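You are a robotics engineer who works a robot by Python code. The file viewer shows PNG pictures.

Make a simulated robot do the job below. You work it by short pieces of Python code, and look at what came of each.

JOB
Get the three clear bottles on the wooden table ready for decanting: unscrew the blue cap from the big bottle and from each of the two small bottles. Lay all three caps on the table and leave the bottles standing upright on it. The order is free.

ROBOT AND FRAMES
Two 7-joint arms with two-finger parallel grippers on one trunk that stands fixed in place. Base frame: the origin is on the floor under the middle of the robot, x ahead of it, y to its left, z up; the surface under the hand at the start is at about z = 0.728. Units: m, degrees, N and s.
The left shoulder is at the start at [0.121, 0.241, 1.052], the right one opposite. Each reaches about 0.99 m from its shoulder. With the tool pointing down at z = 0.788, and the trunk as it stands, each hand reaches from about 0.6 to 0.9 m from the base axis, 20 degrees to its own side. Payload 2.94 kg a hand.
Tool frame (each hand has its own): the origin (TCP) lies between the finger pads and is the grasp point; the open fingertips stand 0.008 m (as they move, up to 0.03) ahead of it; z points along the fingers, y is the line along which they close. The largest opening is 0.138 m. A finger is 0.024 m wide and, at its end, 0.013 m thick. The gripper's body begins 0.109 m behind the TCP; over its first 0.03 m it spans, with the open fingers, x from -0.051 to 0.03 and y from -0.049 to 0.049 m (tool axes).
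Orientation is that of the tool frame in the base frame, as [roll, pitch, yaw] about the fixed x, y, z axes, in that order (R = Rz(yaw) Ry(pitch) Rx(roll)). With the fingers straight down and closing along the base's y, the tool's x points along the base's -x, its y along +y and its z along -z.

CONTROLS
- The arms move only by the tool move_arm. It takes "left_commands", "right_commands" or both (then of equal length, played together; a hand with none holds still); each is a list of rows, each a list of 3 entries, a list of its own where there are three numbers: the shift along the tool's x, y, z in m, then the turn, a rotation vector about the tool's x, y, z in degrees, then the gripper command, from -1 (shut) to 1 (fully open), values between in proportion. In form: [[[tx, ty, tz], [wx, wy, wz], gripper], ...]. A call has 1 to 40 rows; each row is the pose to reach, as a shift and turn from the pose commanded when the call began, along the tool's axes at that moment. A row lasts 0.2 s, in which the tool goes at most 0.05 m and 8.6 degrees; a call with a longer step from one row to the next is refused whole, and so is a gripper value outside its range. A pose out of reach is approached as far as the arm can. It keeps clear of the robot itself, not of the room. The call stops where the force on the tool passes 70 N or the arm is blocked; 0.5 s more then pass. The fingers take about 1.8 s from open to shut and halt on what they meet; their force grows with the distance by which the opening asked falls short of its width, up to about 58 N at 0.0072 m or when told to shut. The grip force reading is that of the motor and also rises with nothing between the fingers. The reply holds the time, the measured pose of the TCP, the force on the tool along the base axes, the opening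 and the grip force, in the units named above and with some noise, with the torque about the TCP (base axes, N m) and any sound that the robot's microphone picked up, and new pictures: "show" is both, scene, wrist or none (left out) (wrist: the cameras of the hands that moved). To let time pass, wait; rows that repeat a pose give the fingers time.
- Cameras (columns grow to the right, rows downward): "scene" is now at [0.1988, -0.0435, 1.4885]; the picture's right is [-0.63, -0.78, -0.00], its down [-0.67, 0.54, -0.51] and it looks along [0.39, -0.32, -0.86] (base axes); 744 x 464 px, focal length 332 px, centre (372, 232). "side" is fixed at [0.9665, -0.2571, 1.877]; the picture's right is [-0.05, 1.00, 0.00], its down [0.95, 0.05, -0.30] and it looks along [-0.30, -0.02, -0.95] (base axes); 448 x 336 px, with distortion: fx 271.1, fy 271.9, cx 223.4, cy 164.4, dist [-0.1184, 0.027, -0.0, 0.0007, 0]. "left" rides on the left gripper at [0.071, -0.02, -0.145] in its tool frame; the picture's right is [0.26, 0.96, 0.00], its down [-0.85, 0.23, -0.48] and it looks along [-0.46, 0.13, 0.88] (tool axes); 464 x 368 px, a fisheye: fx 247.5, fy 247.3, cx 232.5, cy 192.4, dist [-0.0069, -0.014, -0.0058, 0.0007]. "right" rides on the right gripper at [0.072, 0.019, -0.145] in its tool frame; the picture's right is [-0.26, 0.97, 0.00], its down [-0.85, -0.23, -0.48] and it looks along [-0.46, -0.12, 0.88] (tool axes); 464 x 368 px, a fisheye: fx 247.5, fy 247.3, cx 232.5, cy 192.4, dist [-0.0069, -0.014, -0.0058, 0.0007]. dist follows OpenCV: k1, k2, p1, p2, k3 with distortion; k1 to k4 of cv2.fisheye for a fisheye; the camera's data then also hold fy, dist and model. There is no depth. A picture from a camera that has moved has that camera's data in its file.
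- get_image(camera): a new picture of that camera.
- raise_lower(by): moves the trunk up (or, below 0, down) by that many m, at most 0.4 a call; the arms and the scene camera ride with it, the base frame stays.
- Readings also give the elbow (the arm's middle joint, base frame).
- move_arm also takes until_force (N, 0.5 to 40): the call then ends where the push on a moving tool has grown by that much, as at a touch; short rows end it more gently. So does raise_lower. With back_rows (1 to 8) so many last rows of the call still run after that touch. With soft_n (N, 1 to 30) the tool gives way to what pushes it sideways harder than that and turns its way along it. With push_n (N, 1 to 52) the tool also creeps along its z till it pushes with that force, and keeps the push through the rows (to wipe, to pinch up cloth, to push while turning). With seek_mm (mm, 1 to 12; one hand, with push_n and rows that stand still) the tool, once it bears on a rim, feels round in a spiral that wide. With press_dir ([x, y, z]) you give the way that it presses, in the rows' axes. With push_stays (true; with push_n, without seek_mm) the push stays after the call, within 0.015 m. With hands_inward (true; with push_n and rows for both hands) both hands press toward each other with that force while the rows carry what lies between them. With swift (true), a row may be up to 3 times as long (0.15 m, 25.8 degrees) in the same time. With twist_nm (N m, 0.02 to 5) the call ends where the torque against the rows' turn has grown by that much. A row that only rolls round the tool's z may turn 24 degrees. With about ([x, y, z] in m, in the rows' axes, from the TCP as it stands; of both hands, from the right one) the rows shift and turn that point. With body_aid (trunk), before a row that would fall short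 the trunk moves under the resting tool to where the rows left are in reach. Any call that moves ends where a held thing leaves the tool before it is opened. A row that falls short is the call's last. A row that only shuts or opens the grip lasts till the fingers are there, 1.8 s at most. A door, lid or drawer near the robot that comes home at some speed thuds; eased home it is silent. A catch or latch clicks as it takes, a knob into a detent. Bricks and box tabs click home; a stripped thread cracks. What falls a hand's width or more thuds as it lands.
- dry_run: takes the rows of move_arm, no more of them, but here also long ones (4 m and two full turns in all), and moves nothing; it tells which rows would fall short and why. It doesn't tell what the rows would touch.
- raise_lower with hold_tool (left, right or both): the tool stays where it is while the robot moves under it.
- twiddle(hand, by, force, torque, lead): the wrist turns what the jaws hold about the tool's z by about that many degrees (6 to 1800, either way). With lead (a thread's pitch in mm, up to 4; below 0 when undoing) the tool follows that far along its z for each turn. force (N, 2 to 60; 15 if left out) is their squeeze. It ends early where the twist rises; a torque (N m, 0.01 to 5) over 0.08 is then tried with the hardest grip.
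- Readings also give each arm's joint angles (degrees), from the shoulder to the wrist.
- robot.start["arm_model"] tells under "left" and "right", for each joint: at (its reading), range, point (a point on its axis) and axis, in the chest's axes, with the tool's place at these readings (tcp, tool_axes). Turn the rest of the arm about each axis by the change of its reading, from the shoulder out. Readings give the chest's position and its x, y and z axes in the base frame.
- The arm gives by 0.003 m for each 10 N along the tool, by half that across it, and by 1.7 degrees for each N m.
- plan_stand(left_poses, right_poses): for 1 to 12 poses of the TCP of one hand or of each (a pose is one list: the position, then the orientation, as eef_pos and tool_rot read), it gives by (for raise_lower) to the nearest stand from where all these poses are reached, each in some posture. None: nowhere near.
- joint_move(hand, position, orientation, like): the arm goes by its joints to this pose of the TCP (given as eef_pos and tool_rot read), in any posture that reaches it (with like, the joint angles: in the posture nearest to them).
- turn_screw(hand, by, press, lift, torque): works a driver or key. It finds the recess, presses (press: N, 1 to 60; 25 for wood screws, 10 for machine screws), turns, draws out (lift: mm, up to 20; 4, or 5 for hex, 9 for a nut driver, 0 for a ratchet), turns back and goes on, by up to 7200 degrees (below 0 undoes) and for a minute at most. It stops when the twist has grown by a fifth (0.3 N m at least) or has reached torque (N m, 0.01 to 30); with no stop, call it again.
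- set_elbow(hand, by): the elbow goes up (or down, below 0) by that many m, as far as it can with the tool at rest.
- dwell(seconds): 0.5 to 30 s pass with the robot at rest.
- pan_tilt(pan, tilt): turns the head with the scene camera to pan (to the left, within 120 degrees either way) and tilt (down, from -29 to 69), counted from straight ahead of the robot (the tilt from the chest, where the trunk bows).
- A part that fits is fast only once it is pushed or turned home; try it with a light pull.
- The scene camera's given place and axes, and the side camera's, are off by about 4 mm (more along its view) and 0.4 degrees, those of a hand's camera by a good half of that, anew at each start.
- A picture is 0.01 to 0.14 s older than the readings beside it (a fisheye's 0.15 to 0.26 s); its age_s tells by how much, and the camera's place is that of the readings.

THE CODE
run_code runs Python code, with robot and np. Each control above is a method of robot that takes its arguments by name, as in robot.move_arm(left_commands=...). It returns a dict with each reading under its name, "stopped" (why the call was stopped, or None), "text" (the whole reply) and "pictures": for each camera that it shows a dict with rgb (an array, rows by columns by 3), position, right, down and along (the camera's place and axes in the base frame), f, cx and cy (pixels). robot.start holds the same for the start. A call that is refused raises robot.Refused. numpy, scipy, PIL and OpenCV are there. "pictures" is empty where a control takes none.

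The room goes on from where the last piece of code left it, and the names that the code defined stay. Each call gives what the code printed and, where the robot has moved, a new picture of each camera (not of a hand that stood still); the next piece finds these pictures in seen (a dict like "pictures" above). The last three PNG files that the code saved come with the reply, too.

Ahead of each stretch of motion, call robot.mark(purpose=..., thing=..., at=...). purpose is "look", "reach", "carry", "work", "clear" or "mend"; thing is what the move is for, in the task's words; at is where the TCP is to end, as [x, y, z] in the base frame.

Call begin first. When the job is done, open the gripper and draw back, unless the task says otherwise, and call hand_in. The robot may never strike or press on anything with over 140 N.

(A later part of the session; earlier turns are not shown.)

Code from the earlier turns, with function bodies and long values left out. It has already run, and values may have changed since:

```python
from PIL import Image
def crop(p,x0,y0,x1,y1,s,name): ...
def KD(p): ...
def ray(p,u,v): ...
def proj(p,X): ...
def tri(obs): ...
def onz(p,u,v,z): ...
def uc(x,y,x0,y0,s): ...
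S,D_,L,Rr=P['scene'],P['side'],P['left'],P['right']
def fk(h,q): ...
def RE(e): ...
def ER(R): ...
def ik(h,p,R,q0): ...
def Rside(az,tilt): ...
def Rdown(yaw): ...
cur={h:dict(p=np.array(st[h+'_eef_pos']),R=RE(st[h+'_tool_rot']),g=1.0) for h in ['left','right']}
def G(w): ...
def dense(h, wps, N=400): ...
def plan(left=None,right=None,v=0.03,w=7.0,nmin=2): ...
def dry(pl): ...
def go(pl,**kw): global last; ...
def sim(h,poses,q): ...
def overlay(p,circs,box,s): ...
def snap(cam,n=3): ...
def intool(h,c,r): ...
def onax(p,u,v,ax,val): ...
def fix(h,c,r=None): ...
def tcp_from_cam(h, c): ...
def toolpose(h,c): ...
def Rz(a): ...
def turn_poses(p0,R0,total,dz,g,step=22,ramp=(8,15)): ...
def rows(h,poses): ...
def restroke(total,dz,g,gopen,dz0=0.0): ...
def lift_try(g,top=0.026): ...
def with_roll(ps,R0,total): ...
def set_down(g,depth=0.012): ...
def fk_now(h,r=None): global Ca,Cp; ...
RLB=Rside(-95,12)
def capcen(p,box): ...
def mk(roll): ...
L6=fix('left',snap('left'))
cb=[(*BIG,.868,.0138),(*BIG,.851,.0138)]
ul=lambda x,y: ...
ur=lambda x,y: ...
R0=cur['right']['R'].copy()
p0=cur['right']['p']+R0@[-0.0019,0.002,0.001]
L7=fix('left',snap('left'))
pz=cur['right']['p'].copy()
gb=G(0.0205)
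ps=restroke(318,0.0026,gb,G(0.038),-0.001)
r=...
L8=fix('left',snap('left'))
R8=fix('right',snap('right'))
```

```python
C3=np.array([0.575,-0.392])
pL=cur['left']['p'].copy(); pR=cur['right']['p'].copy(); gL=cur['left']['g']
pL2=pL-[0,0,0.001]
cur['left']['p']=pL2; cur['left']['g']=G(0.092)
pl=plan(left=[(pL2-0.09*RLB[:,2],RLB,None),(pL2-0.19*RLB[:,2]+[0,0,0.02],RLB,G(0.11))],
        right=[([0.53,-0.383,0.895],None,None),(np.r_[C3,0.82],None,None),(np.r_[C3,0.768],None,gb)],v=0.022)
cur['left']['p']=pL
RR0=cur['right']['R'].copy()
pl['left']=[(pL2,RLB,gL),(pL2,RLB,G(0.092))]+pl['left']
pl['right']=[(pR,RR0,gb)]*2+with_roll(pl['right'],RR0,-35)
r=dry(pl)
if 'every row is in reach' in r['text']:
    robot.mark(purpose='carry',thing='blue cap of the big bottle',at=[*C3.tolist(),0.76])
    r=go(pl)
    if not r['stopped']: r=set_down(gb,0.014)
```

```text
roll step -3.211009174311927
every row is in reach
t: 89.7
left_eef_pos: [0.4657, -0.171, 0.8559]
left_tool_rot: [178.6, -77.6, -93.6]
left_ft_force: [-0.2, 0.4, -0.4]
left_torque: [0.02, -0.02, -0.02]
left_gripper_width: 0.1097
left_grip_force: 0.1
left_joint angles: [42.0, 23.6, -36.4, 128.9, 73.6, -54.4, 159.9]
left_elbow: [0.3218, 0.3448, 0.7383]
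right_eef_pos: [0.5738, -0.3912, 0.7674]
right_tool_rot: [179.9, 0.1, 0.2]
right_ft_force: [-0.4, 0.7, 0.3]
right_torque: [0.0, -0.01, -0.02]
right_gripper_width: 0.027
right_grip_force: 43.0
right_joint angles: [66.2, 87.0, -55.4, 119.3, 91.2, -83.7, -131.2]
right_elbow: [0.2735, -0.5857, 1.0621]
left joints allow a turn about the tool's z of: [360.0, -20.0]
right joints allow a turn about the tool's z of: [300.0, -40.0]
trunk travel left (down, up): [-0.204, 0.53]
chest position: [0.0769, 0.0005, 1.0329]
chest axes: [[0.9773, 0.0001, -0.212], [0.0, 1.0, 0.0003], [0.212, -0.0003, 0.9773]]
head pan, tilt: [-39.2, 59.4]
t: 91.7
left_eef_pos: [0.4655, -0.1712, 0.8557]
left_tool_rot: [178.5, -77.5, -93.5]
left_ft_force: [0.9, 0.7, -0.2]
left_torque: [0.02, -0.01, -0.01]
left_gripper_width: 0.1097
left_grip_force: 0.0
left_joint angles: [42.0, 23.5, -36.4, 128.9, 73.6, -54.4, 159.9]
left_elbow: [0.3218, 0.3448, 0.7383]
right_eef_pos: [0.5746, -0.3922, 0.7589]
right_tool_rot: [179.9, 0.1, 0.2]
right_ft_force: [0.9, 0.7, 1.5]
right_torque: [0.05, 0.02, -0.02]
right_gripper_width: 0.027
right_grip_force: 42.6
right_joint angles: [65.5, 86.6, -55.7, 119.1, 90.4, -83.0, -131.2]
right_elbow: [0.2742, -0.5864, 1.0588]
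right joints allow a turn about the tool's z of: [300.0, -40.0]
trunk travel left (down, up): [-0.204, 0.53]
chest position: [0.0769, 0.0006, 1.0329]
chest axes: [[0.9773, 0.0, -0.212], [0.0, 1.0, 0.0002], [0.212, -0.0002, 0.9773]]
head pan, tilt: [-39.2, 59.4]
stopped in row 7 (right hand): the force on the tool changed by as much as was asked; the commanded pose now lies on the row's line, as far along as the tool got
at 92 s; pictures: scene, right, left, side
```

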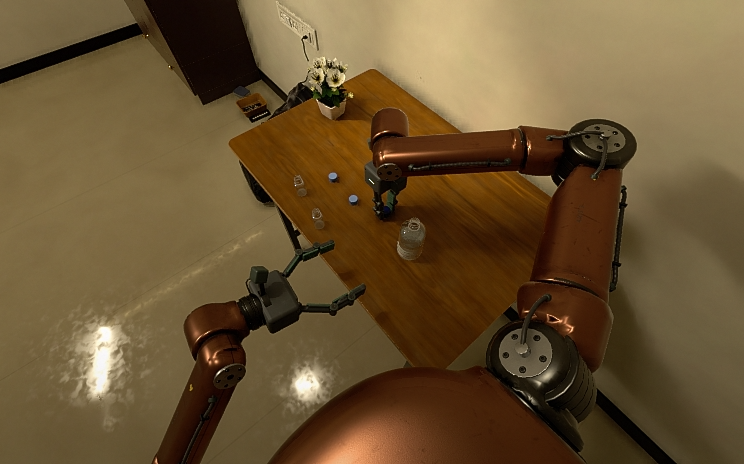

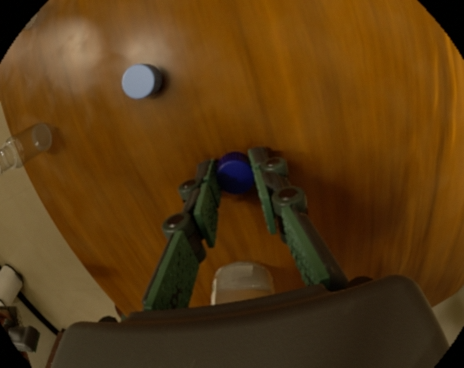

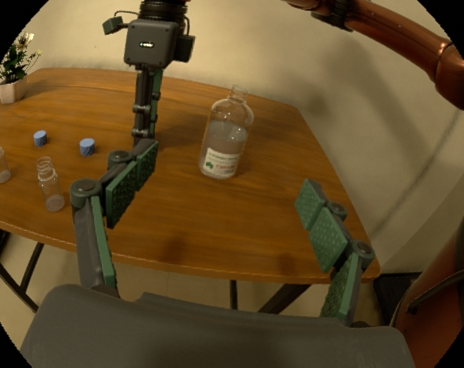

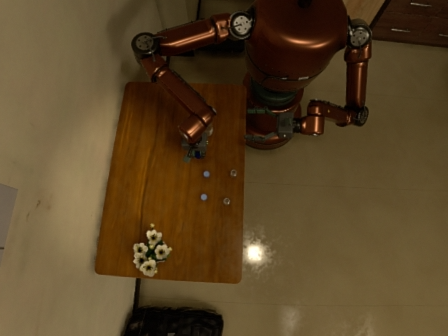

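```python
pR=cur['right']['p'].copy(); RR0=cur['right']['R'].copy(); cur['right']['g']=G(0.048)
end=np.array([0.58,-0.46,0.94])
pl=plan(right=[(pR+[0,-0.002,0.05],None,G(0.052)),(end,None,G(0.10))],v=0.028)
pl['right']=[(pR,RR0,G(0.048))]+pl['right']
r=dry(pl)
if 'every row is in reach' in r['text']:
    robot.mark(purpose='clear',thing='blue cap of the big bottle',at=end.tolist())
    r=go(pl)
Sf=snap('scene');Lf=snap('left')
Image.fromarray(np.vstack([overlay(S,[],(270,150,450,280),5),overlay(Sf,[],(270,150,450,280),5)])).save('a.png')
Image.fromarray(overlay(Lf,[],(0,60,280,230),4)).save('b.png')
```

```text
every row is in reach
t: 94.9
left_eef_pos: [0.4655, -0.1713, 0.8558]
left_tool_rot: [178.5, -77.5, -93.5]
left_ft_force: [-0.5, -0.2, 0.4]
left_torque: [0.02, 0.0, 0.01]
left_gripper_width: 0.1097
left_grip_force: 0.1
left_joint angles: [42.0, 23.5, -36.4, 128.9, 73.6, -54.4, 159.9]
left_elbow: [0.3218, 0.3448, 0.7383]
right_eef_pos: [0.5784, -0.4591, 0.9415]
right_tool_rot: [179.8, 0.0, 0.2]
right_ft_force: [0.3, 0.1, -0.1]
right_torque: [0.01, 0.03, 0.0]
right_gripper_width: 0.1002
right_grip_force: 0.0
right_joint angles: [77.4, 93.5, -45.3, 108.1, 105.2, -101.9, -142.6]
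right_elbow: [0.2527, -0.589, 1.1191]
right joints allow a turn about the tool's z of: [310.0, -30.0]
trunk travel left (down, up): [-0.204, 0.53]
chest position: [0.077, 0.0005, 1.0329]
chest axes: [[0.9773, 0.0001, -0.212], [0.0, 1.0, 0.0003], [0.212, -0.0003, 0.9773]]
head pan, tilt: [-39.2, 59.4]
at 95 s; pictures: scene, right, side, a.png, b.png
```

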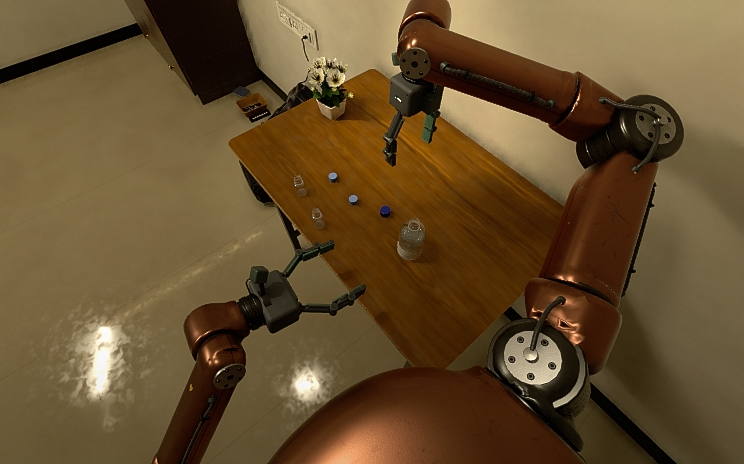

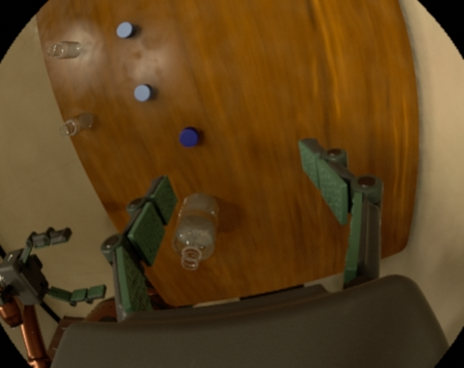

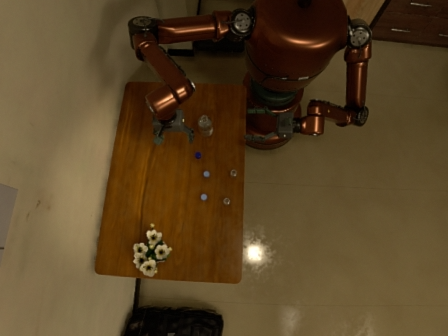

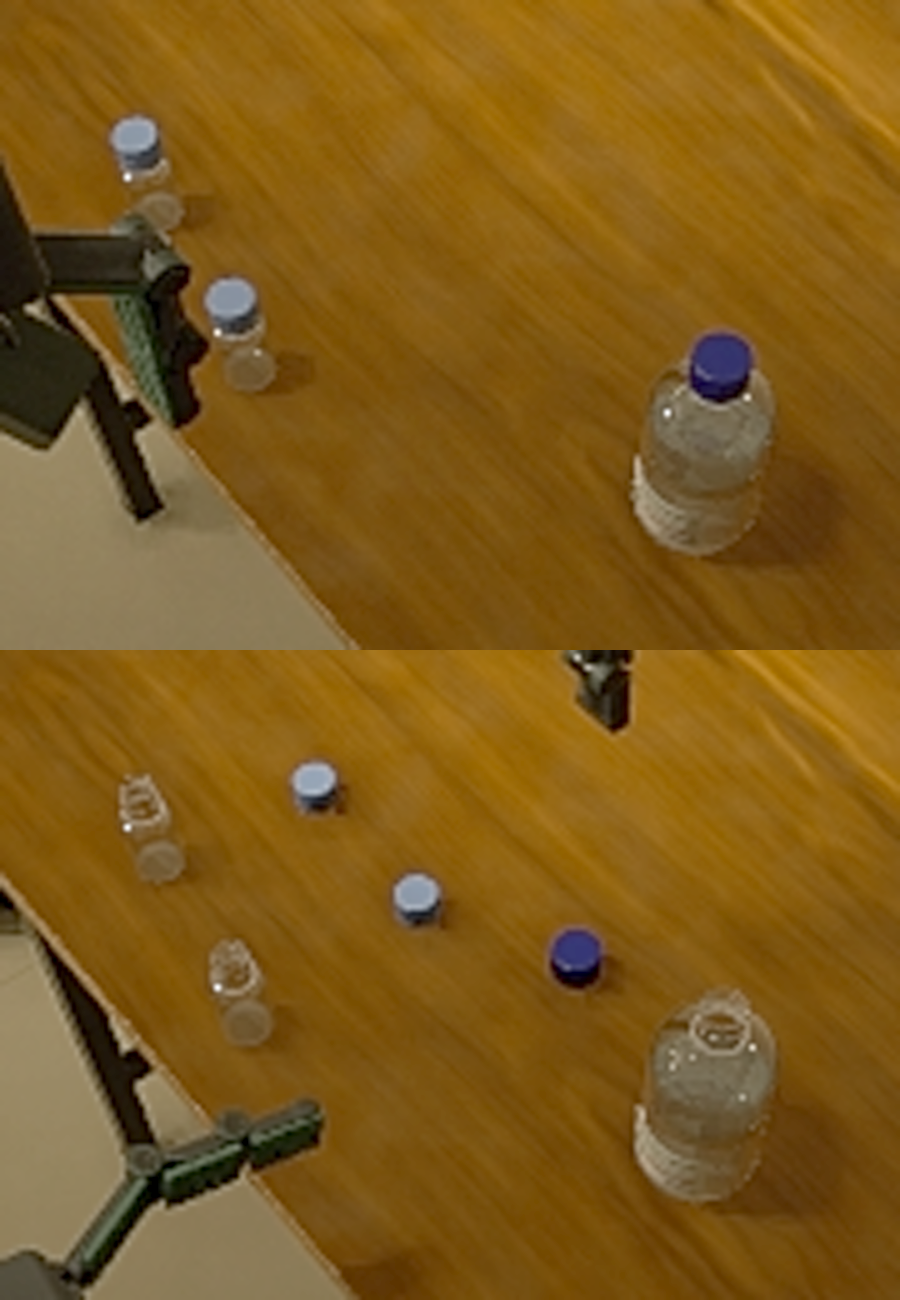

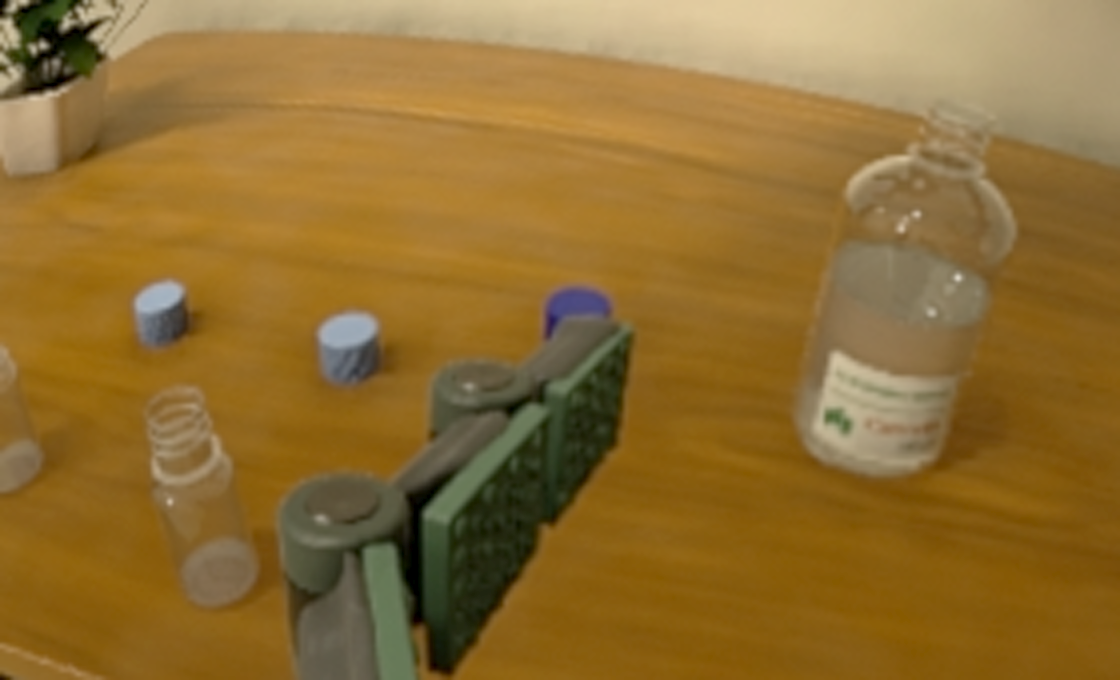

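Request:
hand_in()

```text
Handed in.
```

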